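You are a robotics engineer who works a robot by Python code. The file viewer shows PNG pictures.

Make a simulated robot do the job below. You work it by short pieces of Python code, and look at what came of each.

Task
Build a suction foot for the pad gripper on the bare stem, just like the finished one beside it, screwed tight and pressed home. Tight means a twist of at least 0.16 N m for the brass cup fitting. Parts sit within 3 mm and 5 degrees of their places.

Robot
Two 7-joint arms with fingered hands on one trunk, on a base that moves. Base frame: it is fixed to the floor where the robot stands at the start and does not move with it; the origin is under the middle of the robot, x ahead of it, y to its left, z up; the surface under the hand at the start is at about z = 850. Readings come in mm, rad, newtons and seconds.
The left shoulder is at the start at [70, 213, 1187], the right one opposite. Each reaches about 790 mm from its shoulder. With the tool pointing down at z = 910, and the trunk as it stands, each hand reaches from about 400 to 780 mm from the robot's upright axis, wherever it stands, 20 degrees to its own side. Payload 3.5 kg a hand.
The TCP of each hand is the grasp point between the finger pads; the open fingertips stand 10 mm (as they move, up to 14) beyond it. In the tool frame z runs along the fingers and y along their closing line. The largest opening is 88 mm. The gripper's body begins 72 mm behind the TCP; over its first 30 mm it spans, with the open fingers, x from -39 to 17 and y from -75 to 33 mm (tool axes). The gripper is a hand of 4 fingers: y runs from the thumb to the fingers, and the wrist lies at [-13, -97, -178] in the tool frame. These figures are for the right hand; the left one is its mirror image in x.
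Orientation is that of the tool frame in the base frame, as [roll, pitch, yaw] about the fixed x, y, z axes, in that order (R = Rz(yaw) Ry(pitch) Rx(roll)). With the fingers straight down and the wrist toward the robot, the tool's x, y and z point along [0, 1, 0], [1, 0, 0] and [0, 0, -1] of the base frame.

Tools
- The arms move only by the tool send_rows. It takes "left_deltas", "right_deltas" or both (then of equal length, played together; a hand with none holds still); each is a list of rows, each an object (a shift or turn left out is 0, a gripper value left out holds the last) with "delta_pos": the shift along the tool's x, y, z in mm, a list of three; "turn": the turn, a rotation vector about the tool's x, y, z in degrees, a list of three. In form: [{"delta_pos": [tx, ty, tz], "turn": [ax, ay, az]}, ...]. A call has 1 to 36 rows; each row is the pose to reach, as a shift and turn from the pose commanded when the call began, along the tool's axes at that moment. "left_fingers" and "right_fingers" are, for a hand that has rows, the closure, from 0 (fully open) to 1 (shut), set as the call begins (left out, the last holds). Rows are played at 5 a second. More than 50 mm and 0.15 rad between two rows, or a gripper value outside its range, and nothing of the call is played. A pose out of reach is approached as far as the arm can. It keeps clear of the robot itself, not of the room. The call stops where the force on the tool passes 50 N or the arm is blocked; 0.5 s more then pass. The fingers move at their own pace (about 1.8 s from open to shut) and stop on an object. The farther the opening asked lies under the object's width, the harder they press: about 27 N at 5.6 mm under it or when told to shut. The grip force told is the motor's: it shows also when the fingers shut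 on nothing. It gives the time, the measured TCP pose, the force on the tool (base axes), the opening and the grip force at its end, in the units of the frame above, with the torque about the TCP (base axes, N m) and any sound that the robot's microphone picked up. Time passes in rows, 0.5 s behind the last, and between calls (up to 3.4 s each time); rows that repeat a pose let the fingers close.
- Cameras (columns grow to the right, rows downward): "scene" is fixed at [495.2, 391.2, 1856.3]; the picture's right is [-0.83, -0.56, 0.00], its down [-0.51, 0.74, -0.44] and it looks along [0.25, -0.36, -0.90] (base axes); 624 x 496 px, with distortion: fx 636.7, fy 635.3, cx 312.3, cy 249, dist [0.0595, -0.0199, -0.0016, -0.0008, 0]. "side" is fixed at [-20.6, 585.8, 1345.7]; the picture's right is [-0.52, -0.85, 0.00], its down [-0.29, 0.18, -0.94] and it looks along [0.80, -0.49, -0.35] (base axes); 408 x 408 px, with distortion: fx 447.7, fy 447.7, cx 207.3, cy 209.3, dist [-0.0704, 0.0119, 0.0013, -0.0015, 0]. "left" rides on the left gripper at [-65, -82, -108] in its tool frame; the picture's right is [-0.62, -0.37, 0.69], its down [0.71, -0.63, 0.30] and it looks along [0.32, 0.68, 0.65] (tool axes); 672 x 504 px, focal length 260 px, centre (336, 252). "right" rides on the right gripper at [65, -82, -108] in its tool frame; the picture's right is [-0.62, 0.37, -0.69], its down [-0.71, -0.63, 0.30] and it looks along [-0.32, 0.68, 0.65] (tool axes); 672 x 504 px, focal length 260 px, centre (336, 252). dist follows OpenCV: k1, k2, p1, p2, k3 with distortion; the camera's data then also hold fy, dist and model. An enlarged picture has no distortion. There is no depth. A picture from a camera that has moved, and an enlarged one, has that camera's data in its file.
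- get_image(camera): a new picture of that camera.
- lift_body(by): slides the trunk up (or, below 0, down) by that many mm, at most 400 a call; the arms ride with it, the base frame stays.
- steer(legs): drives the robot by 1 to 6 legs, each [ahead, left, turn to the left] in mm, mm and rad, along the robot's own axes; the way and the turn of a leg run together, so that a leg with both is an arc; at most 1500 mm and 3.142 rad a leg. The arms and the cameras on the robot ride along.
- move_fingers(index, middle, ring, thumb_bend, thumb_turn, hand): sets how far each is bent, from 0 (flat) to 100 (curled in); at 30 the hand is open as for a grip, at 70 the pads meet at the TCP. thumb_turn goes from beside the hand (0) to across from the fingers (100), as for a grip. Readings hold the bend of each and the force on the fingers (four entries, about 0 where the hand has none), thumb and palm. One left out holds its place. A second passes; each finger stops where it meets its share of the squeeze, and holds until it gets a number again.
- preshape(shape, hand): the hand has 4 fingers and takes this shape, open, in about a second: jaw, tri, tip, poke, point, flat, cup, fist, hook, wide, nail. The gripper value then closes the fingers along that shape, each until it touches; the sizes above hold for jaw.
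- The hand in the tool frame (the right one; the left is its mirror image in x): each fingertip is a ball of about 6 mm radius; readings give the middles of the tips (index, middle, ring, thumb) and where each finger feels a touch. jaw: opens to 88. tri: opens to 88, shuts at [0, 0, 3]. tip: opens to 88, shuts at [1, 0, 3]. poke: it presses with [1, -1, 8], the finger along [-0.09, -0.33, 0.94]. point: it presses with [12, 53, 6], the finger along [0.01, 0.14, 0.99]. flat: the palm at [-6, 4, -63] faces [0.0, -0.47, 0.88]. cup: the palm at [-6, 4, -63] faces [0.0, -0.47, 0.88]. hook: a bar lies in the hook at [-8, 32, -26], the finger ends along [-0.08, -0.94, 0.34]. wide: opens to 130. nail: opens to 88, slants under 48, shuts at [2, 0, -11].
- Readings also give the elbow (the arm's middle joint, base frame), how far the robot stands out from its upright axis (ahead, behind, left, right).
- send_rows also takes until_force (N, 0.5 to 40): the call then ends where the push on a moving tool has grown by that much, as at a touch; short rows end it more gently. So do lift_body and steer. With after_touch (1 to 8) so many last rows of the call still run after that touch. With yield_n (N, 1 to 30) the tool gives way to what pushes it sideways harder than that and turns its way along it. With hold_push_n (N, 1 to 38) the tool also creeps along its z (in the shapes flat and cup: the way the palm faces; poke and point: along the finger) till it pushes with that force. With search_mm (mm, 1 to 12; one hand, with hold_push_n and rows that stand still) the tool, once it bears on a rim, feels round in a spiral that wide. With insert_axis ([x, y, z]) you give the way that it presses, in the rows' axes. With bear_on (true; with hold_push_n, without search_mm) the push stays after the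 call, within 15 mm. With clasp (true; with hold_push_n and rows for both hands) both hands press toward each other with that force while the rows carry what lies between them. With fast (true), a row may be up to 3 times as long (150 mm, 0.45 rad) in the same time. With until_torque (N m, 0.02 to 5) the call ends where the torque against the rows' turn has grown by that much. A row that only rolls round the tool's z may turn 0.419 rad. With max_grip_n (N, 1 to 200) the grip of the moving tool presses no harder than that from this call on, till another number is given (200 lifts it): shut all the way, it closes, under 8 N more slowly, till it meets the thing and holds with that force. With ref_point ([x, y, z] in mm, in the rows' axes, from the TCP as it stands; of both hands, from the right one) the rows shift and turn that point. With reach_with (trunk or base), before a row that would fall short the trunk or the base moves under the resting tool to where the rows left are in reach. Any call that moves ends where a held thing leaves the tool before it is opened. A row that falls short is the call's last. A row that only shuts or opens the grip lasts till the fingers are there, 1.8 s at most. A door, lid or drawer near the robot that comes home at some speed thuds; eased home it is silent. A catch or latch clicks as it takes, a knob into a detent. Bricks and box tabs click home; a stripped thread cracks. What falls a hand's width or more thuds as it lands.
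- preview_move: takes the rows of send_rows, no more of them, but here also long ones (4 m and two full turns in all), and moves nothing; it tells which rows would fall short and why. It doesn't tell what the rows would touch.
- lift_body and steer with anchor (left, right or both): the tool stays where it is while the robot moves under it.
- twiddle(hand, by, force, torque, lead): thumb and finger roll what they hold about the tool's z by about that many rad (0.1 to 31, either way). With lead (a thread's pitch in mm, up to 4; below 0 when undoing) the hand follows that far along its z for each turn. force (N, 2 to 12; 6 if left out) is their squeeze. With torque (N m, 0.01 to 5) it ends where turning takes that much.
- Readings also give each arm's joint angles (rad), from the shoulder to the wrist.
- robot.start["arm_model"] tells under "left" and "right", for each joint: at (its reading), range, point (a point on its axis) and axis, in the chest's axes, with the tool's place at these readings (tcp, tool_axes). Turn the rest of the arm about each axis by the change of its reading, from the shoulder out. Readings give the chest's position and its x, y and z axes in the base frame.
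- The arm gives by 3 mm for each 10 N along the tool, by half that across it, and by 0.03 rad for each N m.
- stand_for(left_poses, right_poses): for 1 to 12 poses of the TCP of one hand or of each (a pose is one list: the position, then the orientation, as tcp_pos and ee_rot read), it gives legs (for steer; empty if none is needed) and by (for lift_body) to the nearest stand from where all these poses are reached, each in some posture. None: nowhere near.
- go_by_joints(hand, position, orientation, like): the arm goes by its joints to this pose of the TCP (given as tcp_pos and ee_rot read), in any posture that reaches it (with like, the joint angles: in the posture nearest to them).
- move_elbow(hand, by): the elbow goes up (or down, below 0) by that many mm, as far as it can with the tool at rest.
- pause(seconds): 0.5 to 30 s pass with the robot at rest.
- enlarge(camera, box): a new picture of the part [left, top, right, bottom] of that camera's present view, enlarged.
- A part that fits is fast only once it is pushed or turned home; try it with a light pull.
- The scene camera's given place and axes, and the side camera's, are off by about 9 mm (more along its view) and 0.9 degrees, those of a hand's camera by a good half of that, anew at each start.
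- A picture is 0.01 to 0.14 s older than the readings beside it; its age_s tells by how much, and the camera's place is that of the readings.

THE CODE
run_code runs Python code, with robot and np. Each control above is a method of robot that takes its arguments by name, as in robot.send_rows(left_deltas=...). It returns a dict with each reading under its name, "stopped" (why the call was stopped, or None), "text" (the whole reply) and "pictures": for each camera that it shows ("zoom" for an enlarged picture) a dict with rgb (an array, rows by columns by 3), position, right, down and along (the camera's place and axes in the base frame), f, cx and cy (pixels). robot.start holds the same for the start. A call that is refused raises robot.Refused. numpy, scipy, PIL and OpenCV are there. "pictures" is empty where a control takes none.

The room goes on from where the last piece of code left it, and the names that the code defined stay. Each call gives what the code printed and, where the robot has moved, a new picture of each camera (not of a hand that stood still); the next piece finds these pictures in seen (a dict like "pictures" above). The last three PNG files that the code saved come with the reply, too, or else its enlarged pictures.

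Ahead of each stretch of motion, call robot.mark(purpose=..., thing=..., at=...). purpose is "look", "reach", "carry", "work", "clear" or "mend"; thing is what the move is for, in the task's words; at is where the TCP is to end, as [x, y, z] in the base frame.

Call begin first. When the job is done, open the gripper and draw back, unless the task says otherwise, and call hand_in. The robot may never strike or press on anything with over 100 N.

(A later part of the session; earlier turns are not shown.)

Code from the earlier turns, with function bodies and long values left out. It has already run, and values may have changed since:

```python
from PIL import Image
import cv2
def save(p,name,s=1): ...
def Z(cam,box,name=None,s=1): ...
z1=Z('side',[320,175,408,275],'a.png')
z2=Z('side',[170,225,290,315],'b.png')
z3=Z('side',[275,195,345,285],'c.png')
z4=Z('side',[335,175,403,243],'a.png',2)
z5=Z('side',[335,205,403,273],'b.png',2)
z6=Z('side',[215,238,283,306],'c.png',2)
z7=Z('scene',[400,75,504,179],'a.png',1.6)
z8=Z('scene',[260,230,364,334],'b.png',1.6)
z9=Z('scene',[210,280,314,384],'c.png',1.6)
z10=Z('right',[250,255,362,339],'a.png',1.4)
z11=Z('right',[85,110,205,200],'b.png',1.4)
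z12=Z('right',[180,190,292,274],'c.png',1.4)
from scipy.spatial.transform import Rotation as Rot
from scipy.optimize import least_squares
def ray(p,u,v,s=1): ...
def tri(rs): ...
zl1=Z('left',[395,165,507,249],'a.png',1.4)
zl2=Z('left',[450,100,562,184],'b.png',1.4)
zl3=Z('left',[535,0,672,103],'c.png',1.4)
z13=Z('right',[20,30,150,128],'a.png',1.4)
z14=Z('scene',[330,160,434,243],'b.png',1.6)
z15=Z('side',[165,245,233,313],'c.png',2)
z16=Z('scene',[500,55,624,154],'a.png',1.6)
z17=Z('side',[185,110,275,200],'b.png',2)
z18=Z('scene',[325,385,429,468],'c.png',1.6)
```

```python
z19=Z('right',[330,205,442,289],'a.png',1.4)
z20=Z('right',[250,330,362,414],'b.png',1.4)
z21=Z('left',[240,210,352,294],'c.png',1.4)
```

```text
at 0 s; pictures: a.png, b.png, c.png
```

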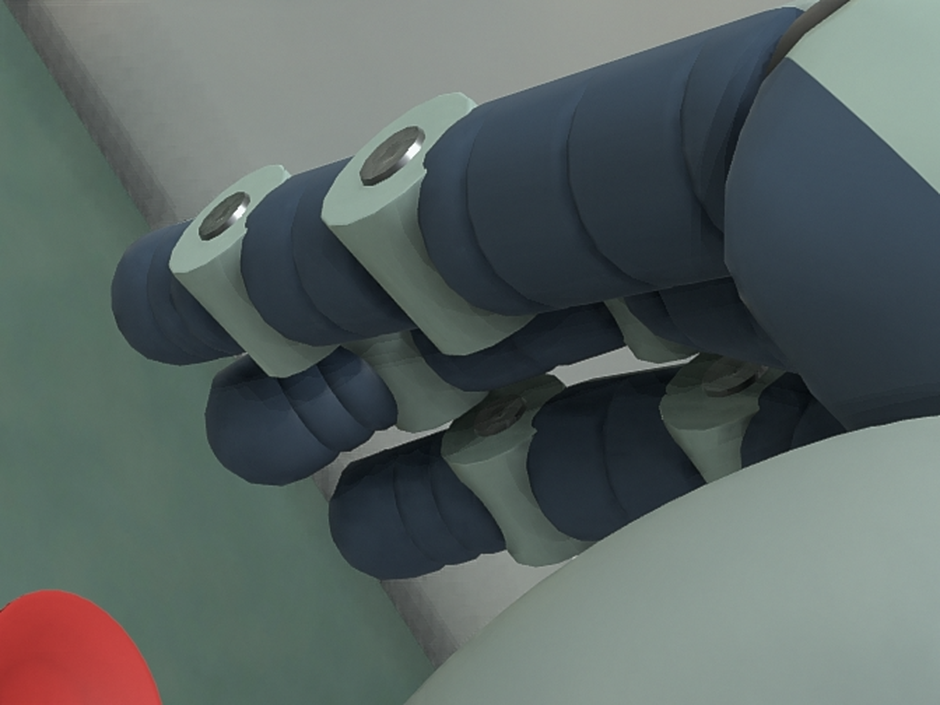

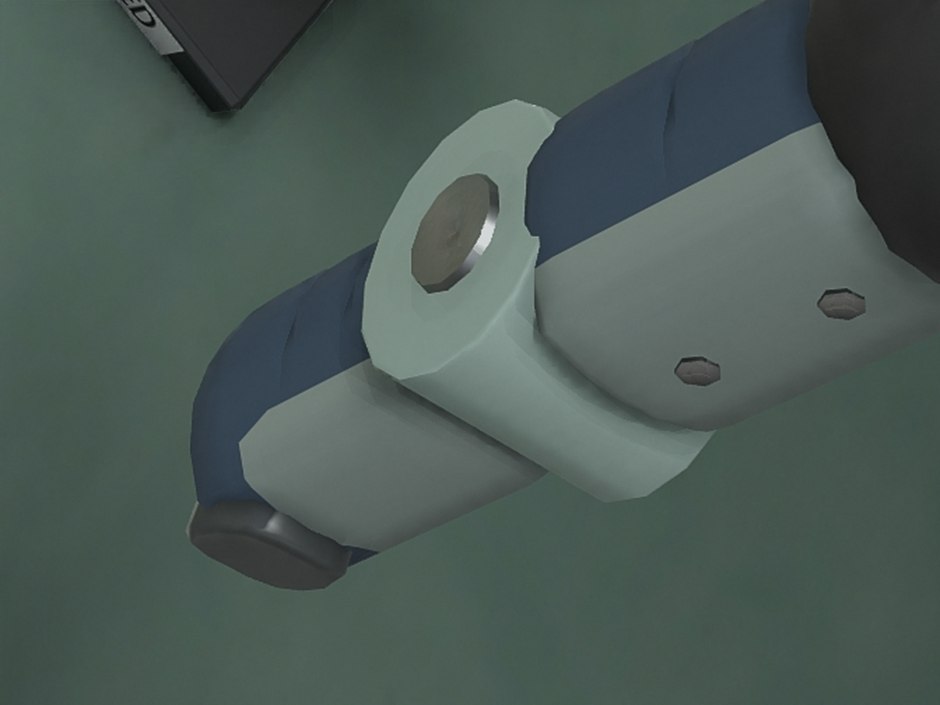

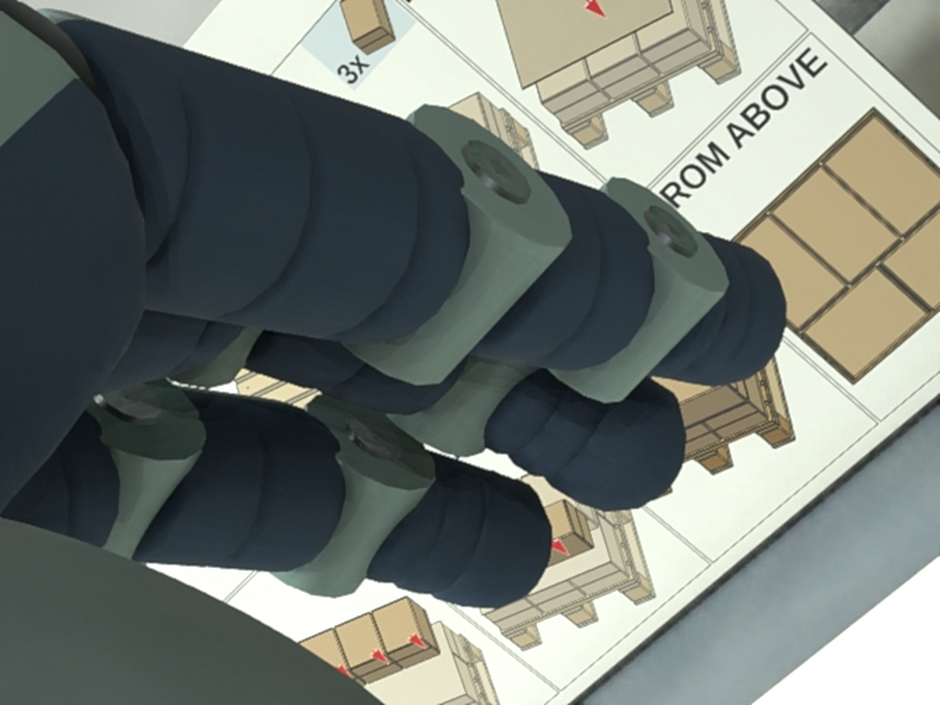

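```python
z22=Z('left',[330,350,442,434],'a.png',1.4)
```

```text
at 0 s; pictures: a.png
```

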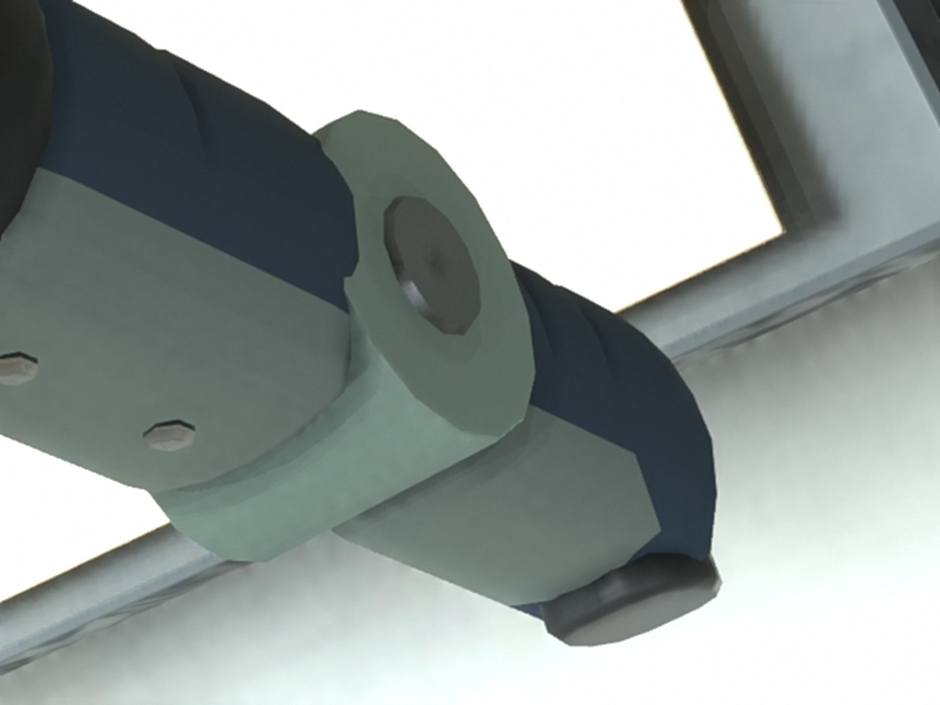

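```python
def Rm(e): return Rot.from_euler('xyz',e).as_matrix()
S0=robot.start
def tipsW(r,h): return np.array(r[h+'_tcp_pos'])+np.array(r[h+'_fingertips'])@Rm(r[h+'_ee_rot']).T
for z in (z7,z8,z9,z14,z16,z18): z['cam']='scene'
for z in (z1,z2,z3,z4,z5,z6,z15,z17): z['cam']='side'
for z in (z10,z11,z12,z13,z19,z20): z['cam']='right'
for z in (zl1,zl2,zl3,z21,z22): z['cam']='left'
for z in (z7,z8,z9,z14,z16,z18): z['s']=1.6
for z in (z1,z2,z3): z['s']=1
for z in (z4,z5,z6,z15,z17): z['s']=2
for z in (z10,z11,z12,z13,z19,z20,zl1,zl2,zl3,z21,z22): z['s']=1.4
OBS={
'steel':[(z8,510,137),(z6,433,153),(z11,817,338),(zl2,310,146)],
'green':[(z8,683,338),(z6,552,353),(z11,538,440),(zl2,505,332)],
'brass':[(z8,570,594),(z6,325,453),(z11,194,184),(zl2,297,615),(zl1,758,70),(z9,950,211)],
'peg1':[(z8,769,450),(z6,620,515),(z11,391,538),(zl2,631,452)],
'peg2':[(z8,508,696),(z6,228,593),(z11,90,163),(zl1,710,201)],
'bush':[(z9,342,263),(z15,260,242),(z13,722,247),(zl1,152,176)],
'redhole':[(z9,611,544),(z15,411,486),(z13,258,275),(zl1,336,413)],
'blackhole':[(z8,244,410),(z11,540,45),(z15,656,217)],
'stem':[(z14,571,134),(z12,674,208),(z3,215,82)],
'bolt1':[(z14,356,622),(z12,278,291),(zl3,244,554),(z3,139,308)],
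'hA':[(z14,477,559),(zl3,367,447),(z12,320,360)],
'hB':[(z14,591,532),(zl3,513,380),(z12,334,459)],
'hC':[(z14,617,432),(zl3,569,277),(z12,433,509)],
'hD':[(z14,387,486),(zl3,281,417),(z12,401,315)],
'finhole':[(z7,553,202),(z10,714,312)],
'bolt2':[(z10,322,575),(z5,444,516)],
'corner':[(z8,508,17),(z6,507,264),(zl2,435,70)],
}
tR=tipsW(S0,'right');tL=tipsW(S0,'left')
KN=[(z16,115,428,tR[0],0.8),(z16,718,700,tR[3],1.0),
(z17,153,500,tL[2],.8),(z17,230,510,tL[1],.8),(z17,306,493,tL[0],.8),(z17,657,635,tL[3],1.0),
(z19,180,295,tR[0],.6),(z19,272,420,tR[1],.6),(z19,395,513,tR[2],.6),(z20,320,440,tR[3],1.5),
(z21,718,312,tL[0],.6),(z21,618,445,tL[1],.6),(z21,486,540,tL[2],.6),(z22,590,490,tL[3],1.5)]
CAMS=['scene','side','left','right']
CAL={c:np.zeros(6) for c in CAMS}
def campose(p,cal=None):
    c=(cal or CAL)[p['cam']]
    R=np.array([p['right'],p['down'],p['along']],float).T
    U,_,Vt=np.linalg.svd(R);R=U@Vt
    return np.array(p['position'])+R@c[:3], R@Rot.from_rotvec(c[3:]).as_matrix()
def nrm(p,u,v):
    s=p.get('s',1)
    u=(u+0.5)/s-0.5; v=(v+0.5)/s-0.5
    x=(u-p['cx'])/p['f']; y=(v-p['cy'])/p.get('fy',p['f'])
    if 'dist' in p: x,y=cv2.undistortPoints(np.array([[[x,y]]],float),np.eye(3),np.array(p['dist']))[0,0]
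    return np.array([x,y,1.])
def cray(p,u,v,cal=None):
    o,R=campose(p,cal);d=R@nrm(p,u,v);return o,d/np.linalg.norm(d)
def proj(p,X,cal=None):
    o,R=campose(p,cal);q=(np.atleast_2d(X)-o)@R
    s=p.get('s',1)
    uv=np.c_[q[:,0]/q[:,2]*p['f']+p['cx'],q[:,1]/q[:,2]*p.get('fy',p['f'])+p['cy']]
    return (uv+0.5)*s-0.5
def rres(p,u,v,X,cal):
    o,R=campose(p,cal);q=(X-o)@R;n=nrm(p,u,v)
    return (q[:2]/q[2]-n[:2])*q[2]
def BA(extra=None,verbose=True):
    global CAL,PT
    names=list(OBS)
    X0=[tri([cray(*o[:3]) for o in OBS[n]])[0] for n in names]
    x0=np.r_[np.concatenate([CAL[c] for c in CAMS]),np.ravel(X0)]
    def unpack(x): return {c:x[6*i:6*i+6] for i,c in enumerate(CAMS)},{n:x[24+3*i:27+3*i] for i,n in enumerate(names)}
    def f(x):
        cal,P=unpack(x);r=[]
        for n in names:
            for o in OBS[n]: r+=list(rres(*o[:3],P[n],cal)/(o[3] if len(o)>3 else 0.3))
        for p,u,v,X,sg in KN: r+=list(rres(p,u,v,X,cal)/sg)
        for c in CAMS:
            k=1 if c in('scene','side') else 0.55
            r+=list(cal[c][:3]/(np.array([5,5,8])*k))+list(cal[c][3:]/(0.01*k))
        r+=[(P['peg1'][2]-P['peg2'][2])/0.2,(P['bolt1'][2]-P['bolt2'][2])/0.3]
        r+=[(P['hA'][2]-P[k][2])/0.2 for k in('hB','hC','hD')]
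        r+=list(((P['hC']+P['hD'])/2-P['stem'])[:2]/0.3)
        if extra: r+=list(extra(cal,P))
        return np.array(r)
    s=least_squares(f,x0,loss='soft_l1',x_scale=np.r_[np.tile([1,1,1,.002,.002,.002],4),np.ones(3*len(names))])
    CAL,PT=unpack(s.x)
    sd=np.sqrt(np.diag(np.linalg.inv(s.jac.T@s.jac)))
    if verbose:
        for c in CAMS: print(c,CAL[c][:3],np.degrees(CAL[c][3:]))
        for i,n in enumerate(names): print(n,PT[n],sd[24+3*i:27+3*i],[round(float(np.linalg.norm(rres(*o[:3],PT[n],CAL))),1) for o in OBS[n]])
        print([np.round(rres(p,u,v,X,CAL),1).tolist() for p,u,v,X,sg in KN])
BA()
```

```text
scene [ 6.69 -5.31 10.44] [-0.23 -0.01 -0.79]
side [-6.34 -9.63  4.91] [ 0.61 -0.11  0.02]
left [-2.72 -1.85  8.07] [0.27 0.03 0.06]
right [-2.97  0.91 -5.21] [-0.07  0.09 -0.08]
steel [750.33   2.33 909.44] [1.31 0.73 1.75] [0.2, 0.1, 0.0, 0.4]
green [696.94  13.57 891.97] [1.23 0.69 1.71] [0.5, 0.1, 0.1, 0.4]
brass [683.81  75.37 893.99] [1.22 0.67 1.67] [0.5, 0.2, 0.2, 0.4, 0.2, 0.3]
peg1 [671.62  16.3  870.65] [1.21 0.69 1.75] [0.1, 0.2, 0.1, 0.2]
peg2 [685.51  95.17 870.72] [1.28 0.72 1.76] [0.4, 0.2, 0.4, 0.1]
bush [778.55 159.66 901.61] [1.5  0.9  1.86] [0.2, 0.1, 0.1, 0.2]
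redhole [699.94 173.54 891.86] [1.34 0.8  1.74] [0.2, 0.1, 0.1, 0.5]
blackhole [764.57  80.78 891.96] [1.41 0.81 1.85] [0.1, 0.1, 0.1]
stem [ 704.68 -141.93  990.22] [1.17 0.74 1.42] [0.1, 0.0, 0.2]
bolt1 [ 711.2  -105.62  865.92] [1.36 0.84 2.04] [0.1, 0.3, 0.3, 0.4]
hA [ 697.23 -121.46  881.15] [1.25 0.78 1.84] [0.2, 0.2, 0.2]
hB [ 683.07 -137.99  881.14] [1.23 0.8  1.84] [0.2, 0.1, 0.1]
hC [ 690.48 -158.75  881.19] [1.24 0.82 1.85] [0.2, 0.4, 0.1]
hD [ 718.84 -125.15  881.14] [1.28 0.79 1.85] [0.3, 0.3, 0.2]
finhole [ 676.94 -299.32 1027.89] [1.21 1.1  1.5 ] [0.0, 0.1]
bolt2 [ 669.39 -335.28  865.94] [1.54 1.47 2.07] [0.1, 0.1]
corner [781.42 -42.14 860.94] [1.59 0.95 2.16] [0.1, 0.2, 0.4]
[[0.6, -0.4], [-0.0, 0.1], [0.1, 0.1], [-0.0, 0.1], [0.1, -0.4], [-0.4, -0.2], [0.1, 0.4], [-0.4, -0.4], [-0.2, 0.0], [0.0, -0.8], [-0.3, -0.1], [0.2, -0.3], [0.2, 0.5], [-1.0, -1.5]]
at 0 s; pictures: none, as the robot has not moved
```

```python
def onplane(p,u,v,ax,front=0):
    o,d=cray(p,u,v);n=np.r_[ax[:2]-o[:2],0];n/=np.linalg.norm(n)
    P0=np.r_[ax[:2],0]-n*front
    t=((P0-o)@n)/(d@n);X=o+t*d
    lat=np.cross(n,[0,0,1.])
    return np.round([(X-P0)@lat,X[2]],1)
def atz(p,u,v,z):
    o,d=cray(p,u,v);return o+d*(z-o[2])/d[2]
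F=PT['finhole']
print('FIN: cup rim',onplane(z4,277,148,F),onplane(z4,527,171,F))
print('bellow',onplane(z4,278,228,F),onplane(z4,505,250,F))
print('neck',onplane(z4,331,322,F),onplane(z4,430,330,F),'front bottom',onplane(z4,382,343,F,10))
print('brass top',onplane(z4,310,337,F),onplane(z4,445,345,F),'bottom',onplane(z4,303,412,F),onplane(z4,433,425,F),onplane(z4,368,443,F,13))
print('flange top',onplane(z4,259,633,F),onplane(z4,423,650,F),'bot',onplane(z4,257,655,F),onplane(z4,421,672,F))
print('body bottom',onplane(z5,267,448,F),onplane(z5,374,457,F))
B=PT['bush']
print('BUSH',onplane(z15,169,245,B),onplane(z15,352,243,B),onplane(z15,170,275,B),onplane(z15,207,432,B),onplane(z15,322,340,B),'hole',onplane(z15,226,242,B),onplane(z15,295,242,B))
C=PT['redhole']
print('CUP',onplane(z15,267,450,C),onplane(z15,555,447,C),onplane(z15,281,540,C),onplane(z15,543,538,C),onplane(z15,357,640,C),onplane(z15,468,640,C))
S=PT['steel']
print('SPRING',onplane(z6,387,152,S),onplane(z6,480,154,S),onplane(z6,381,370,S),onplane(z6,470,372,S),'inner',onplane(z6,398,152,S),onplane(z6,468,154,S))
Bz=PT['brass']
print('BRASS',onplane(z6,248,520,Bz),onplane(z6,401,522,Bz),onplane(z6,248,608,Bz),onplane(z6,397,610,Bz),'barb',onplane(z6,299,474,Bz),onplane(z6,351,474,Bz),onplane(z6,302,507,Bz),onplane(z6,348,507,Bz))
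St=PT['stem']
print('STEM',onplane(z3,206,86,St),onplane(z3,225,87,St),onplane(z3,202,108,St),onplane(z3,223,109,St),onplane(z3,191,259,St),onplane(z3,213,260,St))
z23=Z('side',[290,205,335,250],'a.png',2);z23.update(cam='side',s=2)
```

```text
FIN: cup rim [ -24.7 1035.5] [  25.1 1035.7]
bellow [ -22.6 1017.9] [  22.9 1018.1]
neck [ -9.7 998.3] [ 10.2 998.9] front bottom [  1.  998.1]
brass top [-13.6 994.5] [ 13.6 995.9] bottom [-13.1 977.5] [ 13.3 977.8] [  0.7 976.6]
flange top [-16.6 925.7] [ 17.2 926.6] bot [-16.5 920.5] [ 17.4 921.5]
body bottom [-10.6 886.4] [ 11.7 887.7]
BUSH [-17.  901.4] [ 17.1 900.9] [-17.  895.1] [-10.7 862. ] [ 11.2 880.8] hole [ -6.4 901.7] [  6.4 901.4]
CUP [-24.8 899.2] [ 25.2 899.1] [-22.6 881.5] [ 23.1 881.3] [ -9.6 861.4] [  9.9 861.1]
SPRING [ -8.9 909.4] [  9.2 909.8] [ -8.7 861.6] [  8.9 862.1] inner [ -6.8 909.5] [  6.9 909.7]
BRASS [-13.6 880. ] [ 14.  880.8] [-13.3 861.9] [ 13.8 862.8] barb [ -4.6 889.8] [  4.7 890.2] [ -3.9 883.1] [  4.4 883.5]
STEM [ -4.6 987.6] [  5.1 987.9] [ -5.7 975.1] [  5.  975.5] [ -5.  887.6] [  6.5 888.3]
at 0 s; pictures: a.png
```

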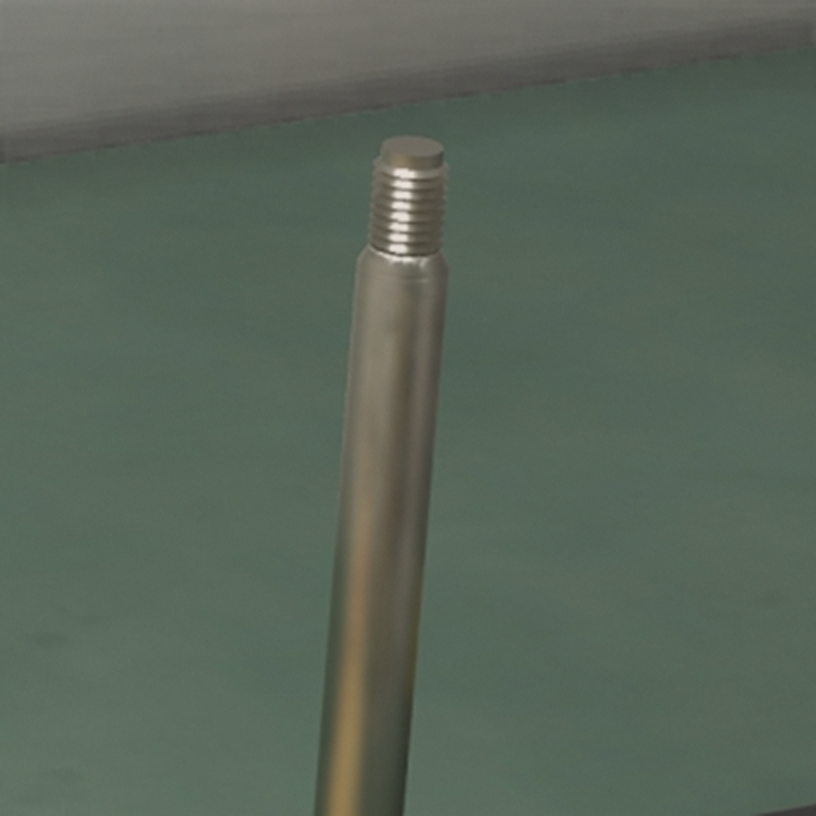

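```python
print('table edge',[atz(dict(S0['pictures']['scene'],cam='scene'),u,v,850).round() for u,v in [(296,466),(400,356),(520,232),(620,133),(78,237)]])
def Rdown(yaw): return Rot.from_euler('z',yaw,degrees=True).as_matrix()@np.array([[0,1,0],[1,0,0],[0,0,-1.]])
def pose(p,R): return list(map(float,p))+list(map(float,Rot.from_matrix(R).as_euler('xyz')))
for yaw in (0,15,30,45):
    ps=[pose(p,Rdown(yaw)) for p in ([778,160,898],[778,160,980],[750,2,900],[684,75,873],[700,173,882],[705,-142,1100],[705,-142,925])]
    r=robot.stand_for(right_poses=ps);print(yaw,r['text'])
AM=S0['arm_model']
def FK(h,q):
    m=AM[h];R=np.eye(3);t=np.zeros(3);pts=[]
    for i in range(7):
        p=np.array(m['point'][i]);a=np.array(m['axis'][i]);pts.append(R@p+t)
        Ri=Rot.from_rotvec(a/np.linalg.norm(a)*(q[i]-m['at'][i])).as_matrix()
        t=R@(p-Ri@p)+t;R=R@Ri
    return R@np.array(m['tcp'])+t,R@np.array(m['tool_axes']).T,np.array(pts)
def IK(h,p,R,base,q0,dz=0):
    Rb=Rot.from_euler('z',base[2]).as_matrix();c=np.array([base[0],base[1],1186.8+dz])
    pc=Rb.T@(np.array(p)-c);Rc=Rb.T@R;rg=np.array(AM[h]['range'])
    def f(q):
        P,Q,_=FK(h,q);return np.r_[P-pc,200*Rot.from_matrix(Q@Rc.T).as_rotvec(),1.0*(q-q0)]
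    s=least_squares(f,np.clip(q0,rg[:,0]+.01,rg[:,1]-.01),bounds=(rg[:,0],rg[:,1]))
    return s.x,np.linalg.norm(s.fun[:6]),FK(h,s.x)[2]@Rb.T+c
q0=np.array(S0['right_joint angles'])
for base in [(130,0,0),(170,30,0),(130,40,0.25),(100,30,0.35),(170,60,0.15)]:
    print(base)
    for p,yaw in [([778,160,898],30),([700,173,882],30),([750,2,900],20),([684,75,873],25),([705,-142,1040],10),([705,-142,925],10)]:
        q,e,pts=IK('right',p,Rdown(yaw),base,q0);print('  ',p,yaw,q,round(e,1),pts[3].round())
```

```text
table edge [array([580., 290., 850.]), array([541.,  57., 850.]), array([ 487., -256.,  850.]), array([ 431., -553.,  850.]), array([1113.,  197.,  850.])]
0 legs: [[225.0, 150.0, 0.0]]
by: 0.0
15 legs: [[225.0, 150.0, 0.0]]
by: 0.0
30 legs: [[225.0, 150.0, 0.0]]
by: 0.0
45 legs: [[225.0, 150.0, 0.0]]
by: 0.0
(130, 0, 0)
   [778, 160, 898] 30 [ 1.55 -0.4   0.92  0.46  0.57 -0.17 -0.88] 22.6 [ 459.  -77. 1165.]
   [700, 173, 882] 30 [ 1.67 -0.4   0.89  0.83  0.63 -0.03 -0.63] 0.1 [ 460.  -77. 1195.]
   [750, 2, 900] 20 [ 1.89 -0.05  0.63  1.24  0.41 -0.   -0.43] 0.0 [ 483. -181. 1259.]
   [684, 75, 873] 25 [ 1.89 -0.19  0.68  1.37  0.45  0.14 -0.33] 0.0 [ 476. -140. 1255.]
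   [705, -142, 1040] 10 [ 2.37  0.36  0.62  1.74  0.57 -0.05 -0.4 ] 0.0 [ 410. -302. 1373.]
   [705, -142, 925] 10 [ 2.11  0.34  0.56  1.72  0.44  0.19 -0.42] 0.0 [ 453. -296. 1311.]
(170, 30, 0)
   [778, 160, 898] 30 [ 1.77 -0.37  0.61  0.86  0.4  -0.21 -0.44] 0.0 [ 505.  -60. 1219.]
   [700, 173, 882] 30 [ 1.89 -0.35  0.71  1.27  0.47  0.07 -0.3 ] 0.0 [ 501.  -64. 1252.]
   [750, 2, 900] 20 [ 1.98  0.07  0.64  1.53  0.41  0.15 -0.41] 0.0 [ 517. -187. 1284.]
   [684, 75, 873] 25 [ 1.96 -0.1   0.69  1.64  0.46  0.29 -0.29] 0.0 [ 516. -137. 1277.]
   [705, -142, 1040] 10 [ 2.47  0.49  0.58  1.94  0.58  0.03 -0.42] 0.0 [ 422. -309. 1382.]
   [705, -142, 925] 10 [ 2.18  0.46  0.52  1.91  0.43  0.29 -0.46] 0.0 [ 473. -303. 1321.]
(130, 40, 0.25)
   [778, 160, 898] 30 [ 1.84 -0.01  0.59  1.09  0.39 -0.09 -0.46] 0.0 [ 525.  -61. 1243.]
   [700, 173, 882] 30 [ 1.92 -0.01  0.64  1.44  0.46  0.16 -0.31] 0.0 [ 518.  -60. 1267.]
   [750, 2, 900] 20 [ 2.04  0.4   0.51  1.63  0.39  0.19 -0.47] 0.0 [ 523. -185. 1290.]
   [684, 75, 873] 25 [ 1.99  0.23  0.57  1.76  0.43  0.35 -0.33] 0.0 [ 527. -133. 1284.]
   [705, -142, 1040] 10 [ 2.66  0.79  0.34  1.98  0.67  0.05 -0.53] 0.0 [ 417. -316. 1364.]
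   [705, -142, 925] 10 [ 2.33  0.8   0.31  1.96  0.44  0.3  -0.59] 0.0 [ 465. -308. 1312.]
(100, 30, 0.35)
   [778, 160, 898] 30 [ 1.81  0.09  0.56  1.02  0.38 -0.13 -0.48] 0.0 [ 514.  -57. 1235.]
   [700, 173, 882] 30 [ 1.91  0.09  0.6   1.4   0.45  0.13 -0.34] 0.0 [ 509.  -59. 1263.]
   [750, 2, 900] 20 [ 2.04  0.49  0.46  1.58  0.38  0.16 -0.5 ] 0.0 [ 514. -182. 1285.]
   [684, 75, 873] 25 [ 1.99  0.33  0.53  1.72  0.42  0.32 -0.36] 0.0 [ 517. -133. 1281.]
   [705, -142, 1040] 10 [ 2.71  0.86  0.25  1.92  0.69  0.03 -0.57] 0.0 [ 412. -315. 1356.]
   [705, -142, 925] 10 [ 2.38  0.89  0.24  1.9   0.46  0.28 -0.62] 0.0 [ 456. -306. 1306.]
(170, 60, 0.15)
   [778, 160, 898] 30 [ 1.89 -0.06  0.63  1.25  0.4  -0.   -0.44] 0.0 [ 546.  -65. 1258.]
   [700, 173, 882] 30 [ 1.96 -0.08  0.68  1.56  0.47  0.23 -0.28] 0.0 [ 538.  -58. 1277.]
   [750, 2, 900] 20 [ 2.06  0.35  0.54  1.74  0.39  0.25 -0.46] 0.0 [ 539. -188. 1298.]
   [684, 75, 873] 25 [ 2.    0.17  0.61  1.86  0.45  0.42 -0.31] 0.0 [ 546. -132. 1290.]
   [705, -142, 1040] 10 [ 2.66  0.77  0.39  2.07  0.66  0.07 -0.52] 0.0 [ 421. -317. 1370.]
   [705, -142, 925] 10 [ 2.32  0.77  0.34  2.04  0.43  0.34 -0.6 ] 0.0 [ 474. -311. 1316.]
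at 0 s; pictures: scene, side
```

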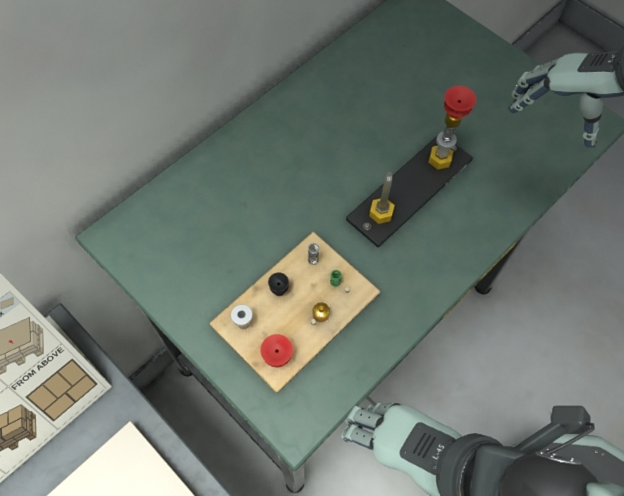

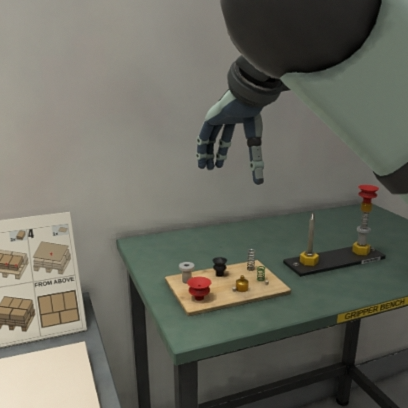

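```python
def segd(a,b,c,d):
    t=np.linspace(0,1,120)[:,None];P=a+(b-a)*t;s=np.linspace(0,1,25)[:,None];Q=c+(d-c)*s
    D=np.linalg.norm(P[:,None]-Q[None],axis=2);return D.min()
Pl,_,ptsL=FK('left',np.array(S0['left_joint angles']))
oS=campose(z1)[0];oC=campose(z7)[0]
def occl(base,T,o):
    Rb=Rot.from_euler('z',base[2]).as_matrix();c=np.array([base[0],base[1],1186.8])
    W=np.vstack([ptsL,Pl])@Rb.T+c
    return [int(segd(o,np.array(T,float),W[i],W[j])) for i,j in((1,3),(3,5),(5,7))]
print('now fin',occl((3.5,.7,0),[677,-299,1036],oS),'stem',occl((3.5,.7,0),[705,-142,1000],oS))
for base in [(130,40,.25),(100,30,.35),(110,-20,.35),(130,-40,.35),(90,-40,.5),(60,0,.5),(150,-60,.3),(110,-80,.5),(130,-100,.45),(180,-60,.2),(200,-30,.1),(100,60,.5),(60,60,.6)]:
    q,e,_=IK('right',[778,160,898],Rdown(35),base,q0);q2,e2,_=IK('right',[705,-142,1060],Rdown(20),base,q0)
    print(base,'side stem',occl(base,[705,-142,1000],oS),'side cup',occl(base,[700,173,880],oS),'scene cup',occl(base,[700,173,880],oC),q[[1,3]],round(e,1),q2[[0,3]])
```

```text
now fin [51, 102, 159] stem [82, 109, 115]
(130, 40, 0.25) side stem [35, 120, 228] side cup [111, 138, 178] scene cup [432, 190, 179] [0.02 1.09] 0.0 [2.72 1.94]
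(100, 30, 0.35) side stem [56, 83, 190] side cup [109, 112, 143] scene cup [496, 253, 241] [0.11 1.02] 0.0 [2.78 1.88]
(110, -20, 0.35) side stem [84, 97, 172] side cup [143, 143, 137] scene cup [472, 227, 202] [-0.04  0.86] 0.0 [2.69 1.94]
(130, -40, 0.35) side stem [92, 106, 177] side cup [158, 158, 148] scene cup [448, 204, 175] [-0.08  0.91] 0.0 [2.7  2.02]
(90, -40, 0.5) side stem [123, 110, 124] side cup [162, 162, 92] scene cup [549, 304, 283] [0.13 0.91] 0.0 [2.86 1.95]
(60, 0, 0.5) side stem [107, 93, 122] side cup [133, 132, 83] scene cup [585, 343, 328] [0.21 0.86] 0.0 [2.87 1.81]
(150, -60, 0.3) side stem [94, 120, 187] side cup [177, 178, 170] scene cup [404, 163, 123] [-0.21  0.83] 0.0 [2.64 2.05]
(110, -80, 0.5) side stem [142, 128, 119] side cup [193, 193, 103] scene cup [524, 278, 248] [0.02 0.84] 0.0 [2.79 2.03]
(130, -100, 0.45) side stem [140, 136, 133] side cup [203, 203, 129] scene cup [482, 237, 197] [-0.12  0.74] 0.0 [2.7  2.06]
(180, -60, 0.2) side stem [80, 146, 216] side cup [187, 200, 207] scene cup [333, 101, 50] [-0.33  0.84] 0.0 [2.6  2.09]
(200, -30, 0.1) side stem [54, 183, 249] side cup [176, 217, 235] scene cup [280, 53, 12] [-0.36  0.96] 0.0 [2.59 2.11]
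(100, 60, 0.5) side stem [56, 62, 180] side cup [83, 83, 142] scene cup [558, 332, 331] [0.42 1.34] 0.0 [2.92 1.86]
(60, 60, 0.6) side stem [91, 66, 130] side cup [98, 89, 102] scene cup [624, 409, 408] [0.54 1.23] 0.0 [2.65 1.69]
at 0 s; pictures: none, as the robot has not moved
```

```python
robot.mark(purpose='reach',thing='grey bushing',at=[690,-30,1201])
r=robot.steer(legs=[[124,-32,0.33]]);print(r['text'])
r=robot.preshape(shape='tip',hand='right');print(r['text'])
LAST=r
```

```text
t: 2.0
left_tcp_pos: [495.7, 376.0, 1196.8]
left_ee_rot: [-3.139, 0.001, 1.899]
left_contact_force: [-0.4, 0.1, -0.1]
left_torque: [0.0, -0.02, 0.02]
left_gripper_width: 87.8
left_grasp_force: 0.1
left_shape: jaw
left_bend: [30.0, 30.0, 30.0, 30.0, 97.0]
left_finger forces: [0.0, 0.0, 0.0, 0.1, 0.0, 0.1]
left_fingertips: [[-5.2, 49.4, 1.9], [9.2, 49.7, 3.4], [23.2, 50.0, -0.1], [0.5, -49.9, 1.1]]
left_joint angles: [2.726, 0.822, 1.0, 1.936, 1.279, -0.251, -0.518]
left_elbow: [156.8, 435.6, 1382.0]
right_tcp_pos: [689.3, -22.4, 1202.8]
right_ee_rot: [-3.141, 0.001, 1.898]
right_contact_force: [-0.2, -0.1, 0.4]
right_torque: [-0.01, -0.01, 0.01]
right_gripper_width: 87.7
right_grasp_force: 0.0
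right_shape: jaw
right_bend: [30.0, 30.0, 30.0, 30.0, 97.0]
right_finger forces: [0.0, 0.0, 0.0, 0.0, 0.0, 0.1]
right_fingertips: [[5.2, 48.9, 1.7], [-8.9, 50.2, 3.6], [-22.6, 50.1, -0.5], [-0.3, -50.4, 1.0]]
right_joint angles: [2.803, 0.433, 0.637, 1.765, 0.834, -0.4, -0.34]
right_elbow: [401.6, -253.7, 1441.5]
trunk travel left (down, up): [-750.0, 90.0]
robot x, y, heading: [125.0, -8.6, 0.329]
stands out: [593.0, 265.0, 488.0, 395.0]
chest position: [129.0, -9.2, 1187.4]
chest axes: [[0.9464, 0.3229, -0.0033], [-0.3229, 0.9464, -0.0004], [0.0029, 0.0014, 1.0]]
t: 2.9
left_tcp_pos: [495.8, 375.6, 1196.8]
left_ee_rot: [-3.141, 0.001, 1.899]
left_contact_force: [0.6, 0.3, -0.3]
left_torque: [0.02, -0.02, 0.04]
left_gripper_width: 87.8
left_grasp_force: 0.0
left_shape: jaw
left_bend: [30.0, 30.0, 30.0, 30.0, 97.0]
left_finger forces: [0.1, 0.0, 0.1, 0.1, 0.1, 0.0]
left_fingertips: [[-5.2, 49.4, 1.9], [9.2, 49.7, 3.4], [23.2, 50.0, -0.1], [0.5, -49.9, 1.1]]
left_joint angles: [2.724, 0.822, 1.0, 1.936, 1.278, -0.251, -0.518]
left_elbow: [156.8, 435.6, 1382.0]
right_tcp_pos: [687.7, -21.0, 1203.1]
right_ee_rot: [-3.141, -0.001, 1.898]
right_contact_force: [0.2, 0.4, -0.2]
right_torque: [-0.02, 0.0, -0.03]
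right_gripper_width: 83.3
right_grasp_force: 0.0
right_shape: tip
right_bend: [31.0, 90.0, 92.0, 33.0, 97.0]
right_finger forces: [0.1, 0.0, 0.0, 0.0, 0.0, 0.0]
right_fingertips: [[0.2, 49.9, 1.8], [-7.9, -3.3, -36.0], [-21.4, -5.7, -42.0], [-0.3, -50.4, 1.0]]
right_joint angles: [2.801, 0.433, 0.637, 1.765, 0.834, -0.4, -0.34]
right_elbow: [399.9, -257.5, 1437.9]
trunk travel left (down, up): [-750.0, 90.0]
robot x, y, heading: [125.0, -8.7, 0.329]
stands out: [585.0, 265.0, 488.0, 395.0]
chest position: [127.7, -8.8, 1186.3]
chest axes: [[0.9464, 0.323, -0.0024], [-0.323, 0.9464, -0.0004], [0.0021, 0.0011, 1.0]]
at 3 s; pictures: scene, right, left, side
```

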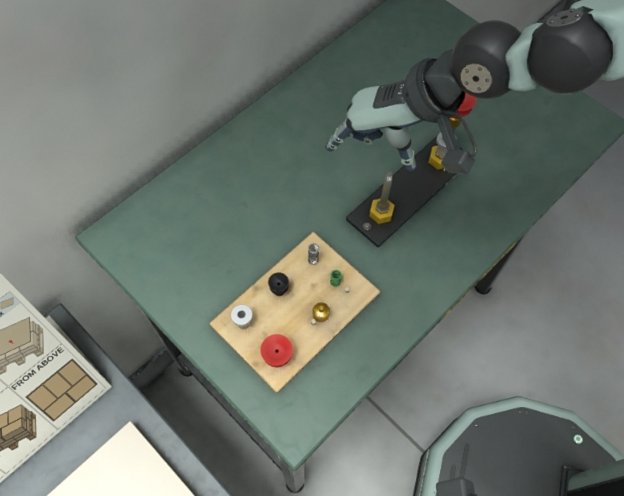

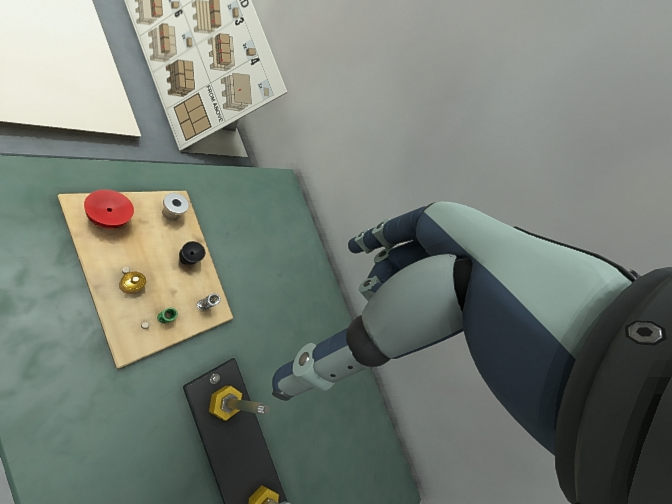

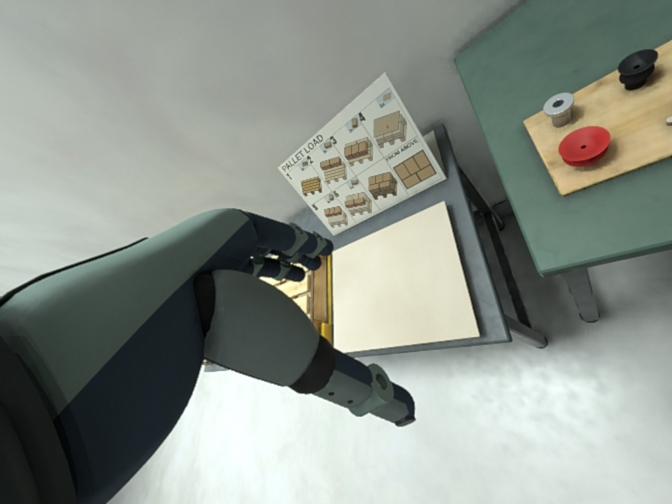

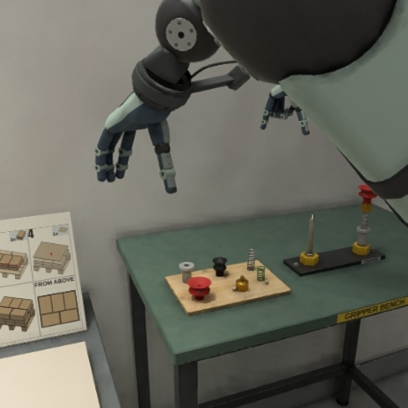

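```python
from PIL import ImageDraw
SZ={'scene':(624,496),'side':(408,408),'left':(672,504),'right':(672,504)}
def look(cam,X,half=None,name=None,s=1.4,marks=None):
    p=dict(robot.get_image(camera=cam)['pictures'][cam],cam=cam)
    u,v=proj(p,np.array(X,float))[0];W,H=SZ[cam]
    w=half or W/12;h=w*H/W
    u=np.clip(u,w,W-w);v=np.clip(v,h,H-h)
    z=robot.enlarge(camera=cam,box=[int(round(u-w)),int(round(v-h)),int(round(u+w)),int(round(v+h))])['pictures']['zoom']
    z=dict(z,cam=cam,s=s)
    if name: show(z,name,marks)
    return z
def show(z,name,marks=None,circles=None):
    s=z['s'];im=Image.fromarray(z['rgb']);im=im.resize((int(im.width*s),int(im.height*s)),Image.LANCZOS)
    d=ImageDraw.Draw(im)
    if marks is not None:
        for u,v in proj(z,np.array(marks,float)):
            d.line([u-5,v,u+5,v],fill=(255,0,255));d.line([u,v-5,u,v+5],fill=(255,0,255))
    for c,rad in (circles or []):
        a=np.linspace(0,2*np.pi,49)[:-1]
        for u,v in proj(z,np.array(c)+rad*np.c_[np.cos(a),np.sin(a),0*a]): d.ellipse([u-.8,v-.8,u+.8,v+.8],fill=(0,255,255))
    im.save(name)
allp=list(PT.values())
y1=look('right',(PT['bush']+PT['redhole'])/2,64,'a.png',marks=allp)
y2=look('right',(PT['brass']+PT['steel'])/2,64,'b.png',marks=allp)
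y3=look('right',(PT['stem']+PT['hA'])/2,56,'c.png',marks=allp)
for z in (y1,y2,y3):
    print({n:proj(z,PT[n])[0].round().tolist() for n in PT if 0<proj(z,PT[n])[0][0]<940 and 0<proj(z,PT[n])[0][1]<705})
```

```text
{'bush': [702.0, 328.0], 'redhole': [209.0, 379.0], 'blackhole': [816.0, 698.0]}
{'steel': [741.0, 420.0], 'green': [418.0, 528.0], 'brass': [165.0, 270.0], 'peg1': [237.0, 607.0], 'peg2': [95.0, 203.0], 'blackhole': [581.0, 80.0], 'corner': [877.0, 556.0]}
{'stem': [699.0, 421.0], 'bolt1': [273.0, 163.0], 'hA': [282.0, 300.0], 'hB': [256.0, 447.0], 'hC': [357.0, 511.0], 'hD': [399.0, 224.0]}
at 3 s; pictures: a.png, b.png, c.png
```

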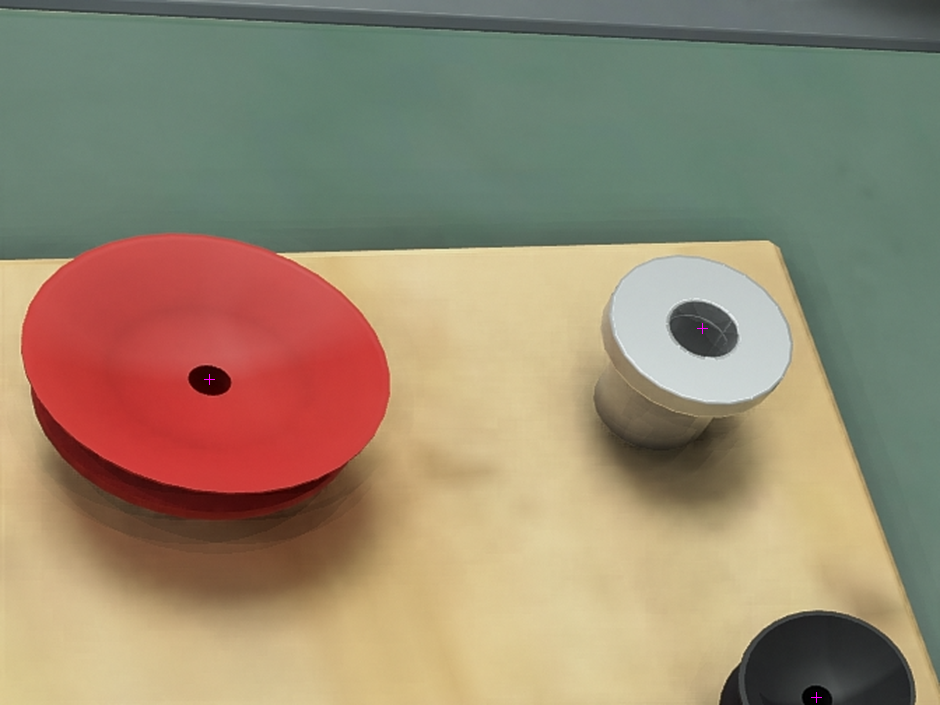

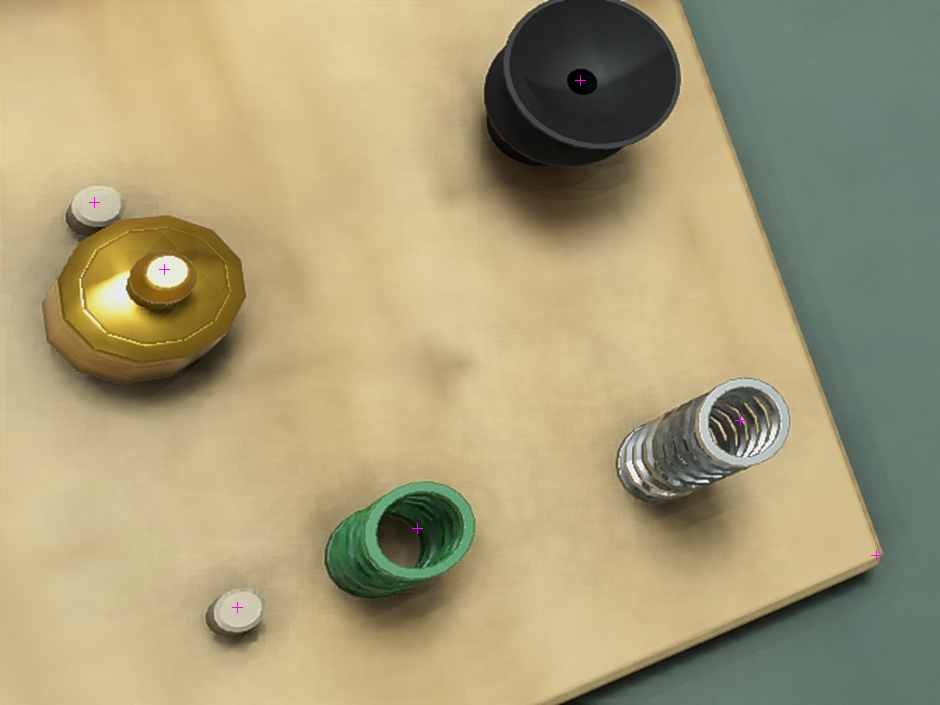

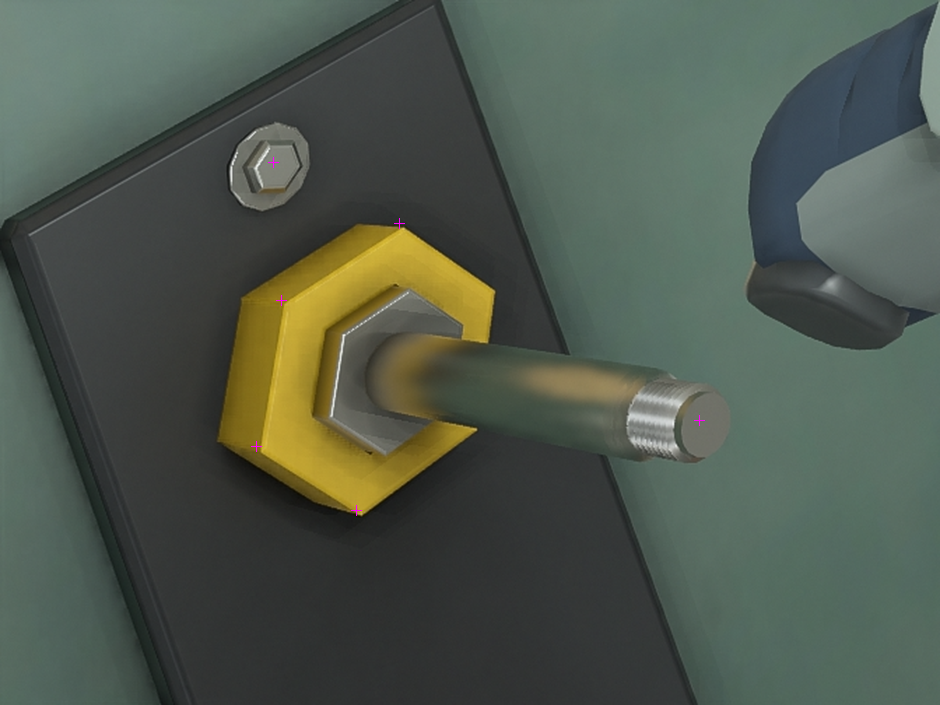

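```python
OBS['bush'].append((y1,703,328));OBS['redhole'].append((y1,210,380));OBS['blackhole'].append((y2,582,82))
OBS['steel'].append((y2,744,423));OBS['green'].append((y2,420,531));OBS['brass'].append((y2,167,272));OBS['peg1'].append((y2,239,610));OBS['peg2'].append((y2,97,205))
OBS['stem'].append((y3,705,424));OBS['bolt1'].append((y3,277,165));OBS['hA'].append((y3,286,303));OBS['hB'].append((y3,260,450));OBS['hC'].append((y3,361,515));OBS['hD'].append((y3,403,227))
BA()
from scipy.spatial.transform import Slerp
from scipy.special import comb
def cur(): return np.array(LAST['right_tcp_pos'],float),Rm(LAST['right_ee_rot'])
def Rt(yaw,lean=0): return Rdown(yaw)@Rot.from_euler('y',lean,degrees=True).as_matrix()
def rows_for(ctrl,R1=None,step=32,rot_by=0.85,n=None,ease=True,start=None):
    p0,R0=start or cur()
    if R1 is None: R1=R0
    C=np.array([p0]+[np.array(c,float) for c in ctrl]);k=len(C)-1
    t=np.linspace(0,1,400)[:,None]
    Bz=sum(comb(k,i)*t**i*(1-t)**(k-i)*C[i] for i in range(k+1))
    L=np.r_[0,np.cumsum(np.linalg.norm(np.diff(Bz,axis=0),axis=1))]
    rv=Rot.from_matrix(R0.T@R1).as_rotvec()
    if n is None: n=max(2,int(np.ceil(max(L[-1]/step,np.linalg.norm(rv)/rot_by/0.095))))
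    rows=[]
    for i in range(1,n+1):
        a=i/n;s=(0.25*a+0.75*(3*a*a-2*a**3)) if ease else a
        P=np.array([np.interp(s*L[-1],L,Bz[:,j]) for j in range(3)]) if L[-1]>1e-6 else p0
        rows.append({'delta_pos':(R0.T@(P-p0)).round(3).tolist(),'turn':np.degrees(rv*min(1,s/rot_by)).round(3).tolist()})
    return rows
KEYS=['t','stopped','right_tcp_pos','right_ee_rot','right_contact_force','right_torque','right_gripper_width','right_grasp_force','right_finger forces','right_fingertips','right_bend']
def rep(r,full=False):
    global LAST
    LAST=r
    for line in r['text'].split('\n'):
        if line.startswith(('left_','trunk','robot x','stands','chest','right_elbow','right_shape')) and not full: continue
        print(line)
    if r['stopped']: print('STOPPED',r['stopped'])
def go(rows,**k):
    r=robot.send_rows(right_deltas=rows,**k);rep(r);return r
B=PT['bush'];RB=Rt(25,20)
tgt=np.array([B[0],B[1],B[2]-3.5])-RB@np.array([0,0,6.])
hov=tgt+[0,0,32]
rows=rows_for([[hov[0],hov[1],1060],hov],RB)
print(len(rows),robot.preview_move(right_deltas=rows)['text'])
```

```text
scene [ 7.86 -4.88 10.88] [-0.16 -0.1  -0.72]
side [-6.58 -8.05  6.43] [ 0.77 -0.1   0.11]
left [-2.38 -1.47  8.2 ] [ 0.42 -0.09  0.01]
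right [-3.29  1.21 -5.17] [0.04 0.18 0.02]
steel [750.8    2.31 910.73] [1.13 0.58 1.25] [0.1, 0.1, 0.1, 0.4, 0.2]
green [697.51  13.61 893.15] [1.03 0.56 1.25] [0.5, 0.1, 0.1, 0.4, 0.1]
brass [684.44  75.34 895.12] [0.98 0.48 1.27] [0.5, 0.2, 0.2, 0.4, 0.2, 0.3, 0.0]
peg1 [672.25  16.37 871.82] [1.01 0.57 1.31] [0.2, 0.2, 0.1, 0.2, 0.1]
peg2 [686.21  95.1  871.9 ] [1.   0.49 1.32] [0.3, 0.1, 0.5, 0.1, 0.0]
bush [778.98 159.52 903.15] [1.18 0.52 1.38] [0.2, 0.1, 0.2, 0.2, 0.3]
redhole [700.55 173.42 893.15] [0.99 0.47 1.35] [0.2, 0.2, 0.2, 0.4, 0.2]
blackhole [764.99  80.72 893.39] [1.16 0.54 1.35] [0.1, 0.1, 0.1, 0.2]
stem [ 705.05 -141.76  991.14] [1.04 0.69 1.  ] [0.2, 0.1, 0.2, 0.1]
bolt1 [ 711.77 -105.36  867.23] [1.19 0.77 1.37] [0.1, 0.3, 0.3, 0.4, 0.1]
hA [ 697.79 -121.21  882.37] [1.09 0.71 1.14] [0.2, 0.2, 0.1, 0.1]
hB [ 683.6  -137.67  882.35] [1.08 0.74 1.14] [0.2, 0.1, 0.1, 0.1]
hC [ 690.98 -158.46  882.41] [1.1  0.76 1.14] [0.2, 0.4, 0.1, 0.1]
hD [ 719.33 -124.93  882.37] [1.12 0.72 1.15] [0.3, 0.3, 0.2, 0.1]
finhole [ 677.15 -299.02 1028.46] [1.02 0.92 1.09] [0.1, 0.1]
bolt2 [ 669.7  -334.41  867.24] [1.39 1.24 1.4 ] [0.1, 0.1]
corner [781.87 -42.01 862.5 ] [1.44 0.83 1.57] [0.2, 0.2, 0.4]
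[[0.6, -0.4], [0.2, 0.1], [0.0, 0.1], [-0.1, 0.2], [0.1, -0.3], [-0.3, -0.4], [0.2, 0.5], [-0.4, -0.4], [-0.1, 0.0], [0.2, -0.8], [-0.3, -0.0], [0.2, -0.2], [0.2, 0.6], [-1.1, -1.4]]
11 every row is in reach
right fingertips at the last pose, as now bent (base frame): [[823.0, 178.0, 935.0], [784.0, 137.0, 968.0], [788.0, 123.0, 969.0], [733.0, 135.0, 936.0]]
at 3 s; pictures: scene, side
```

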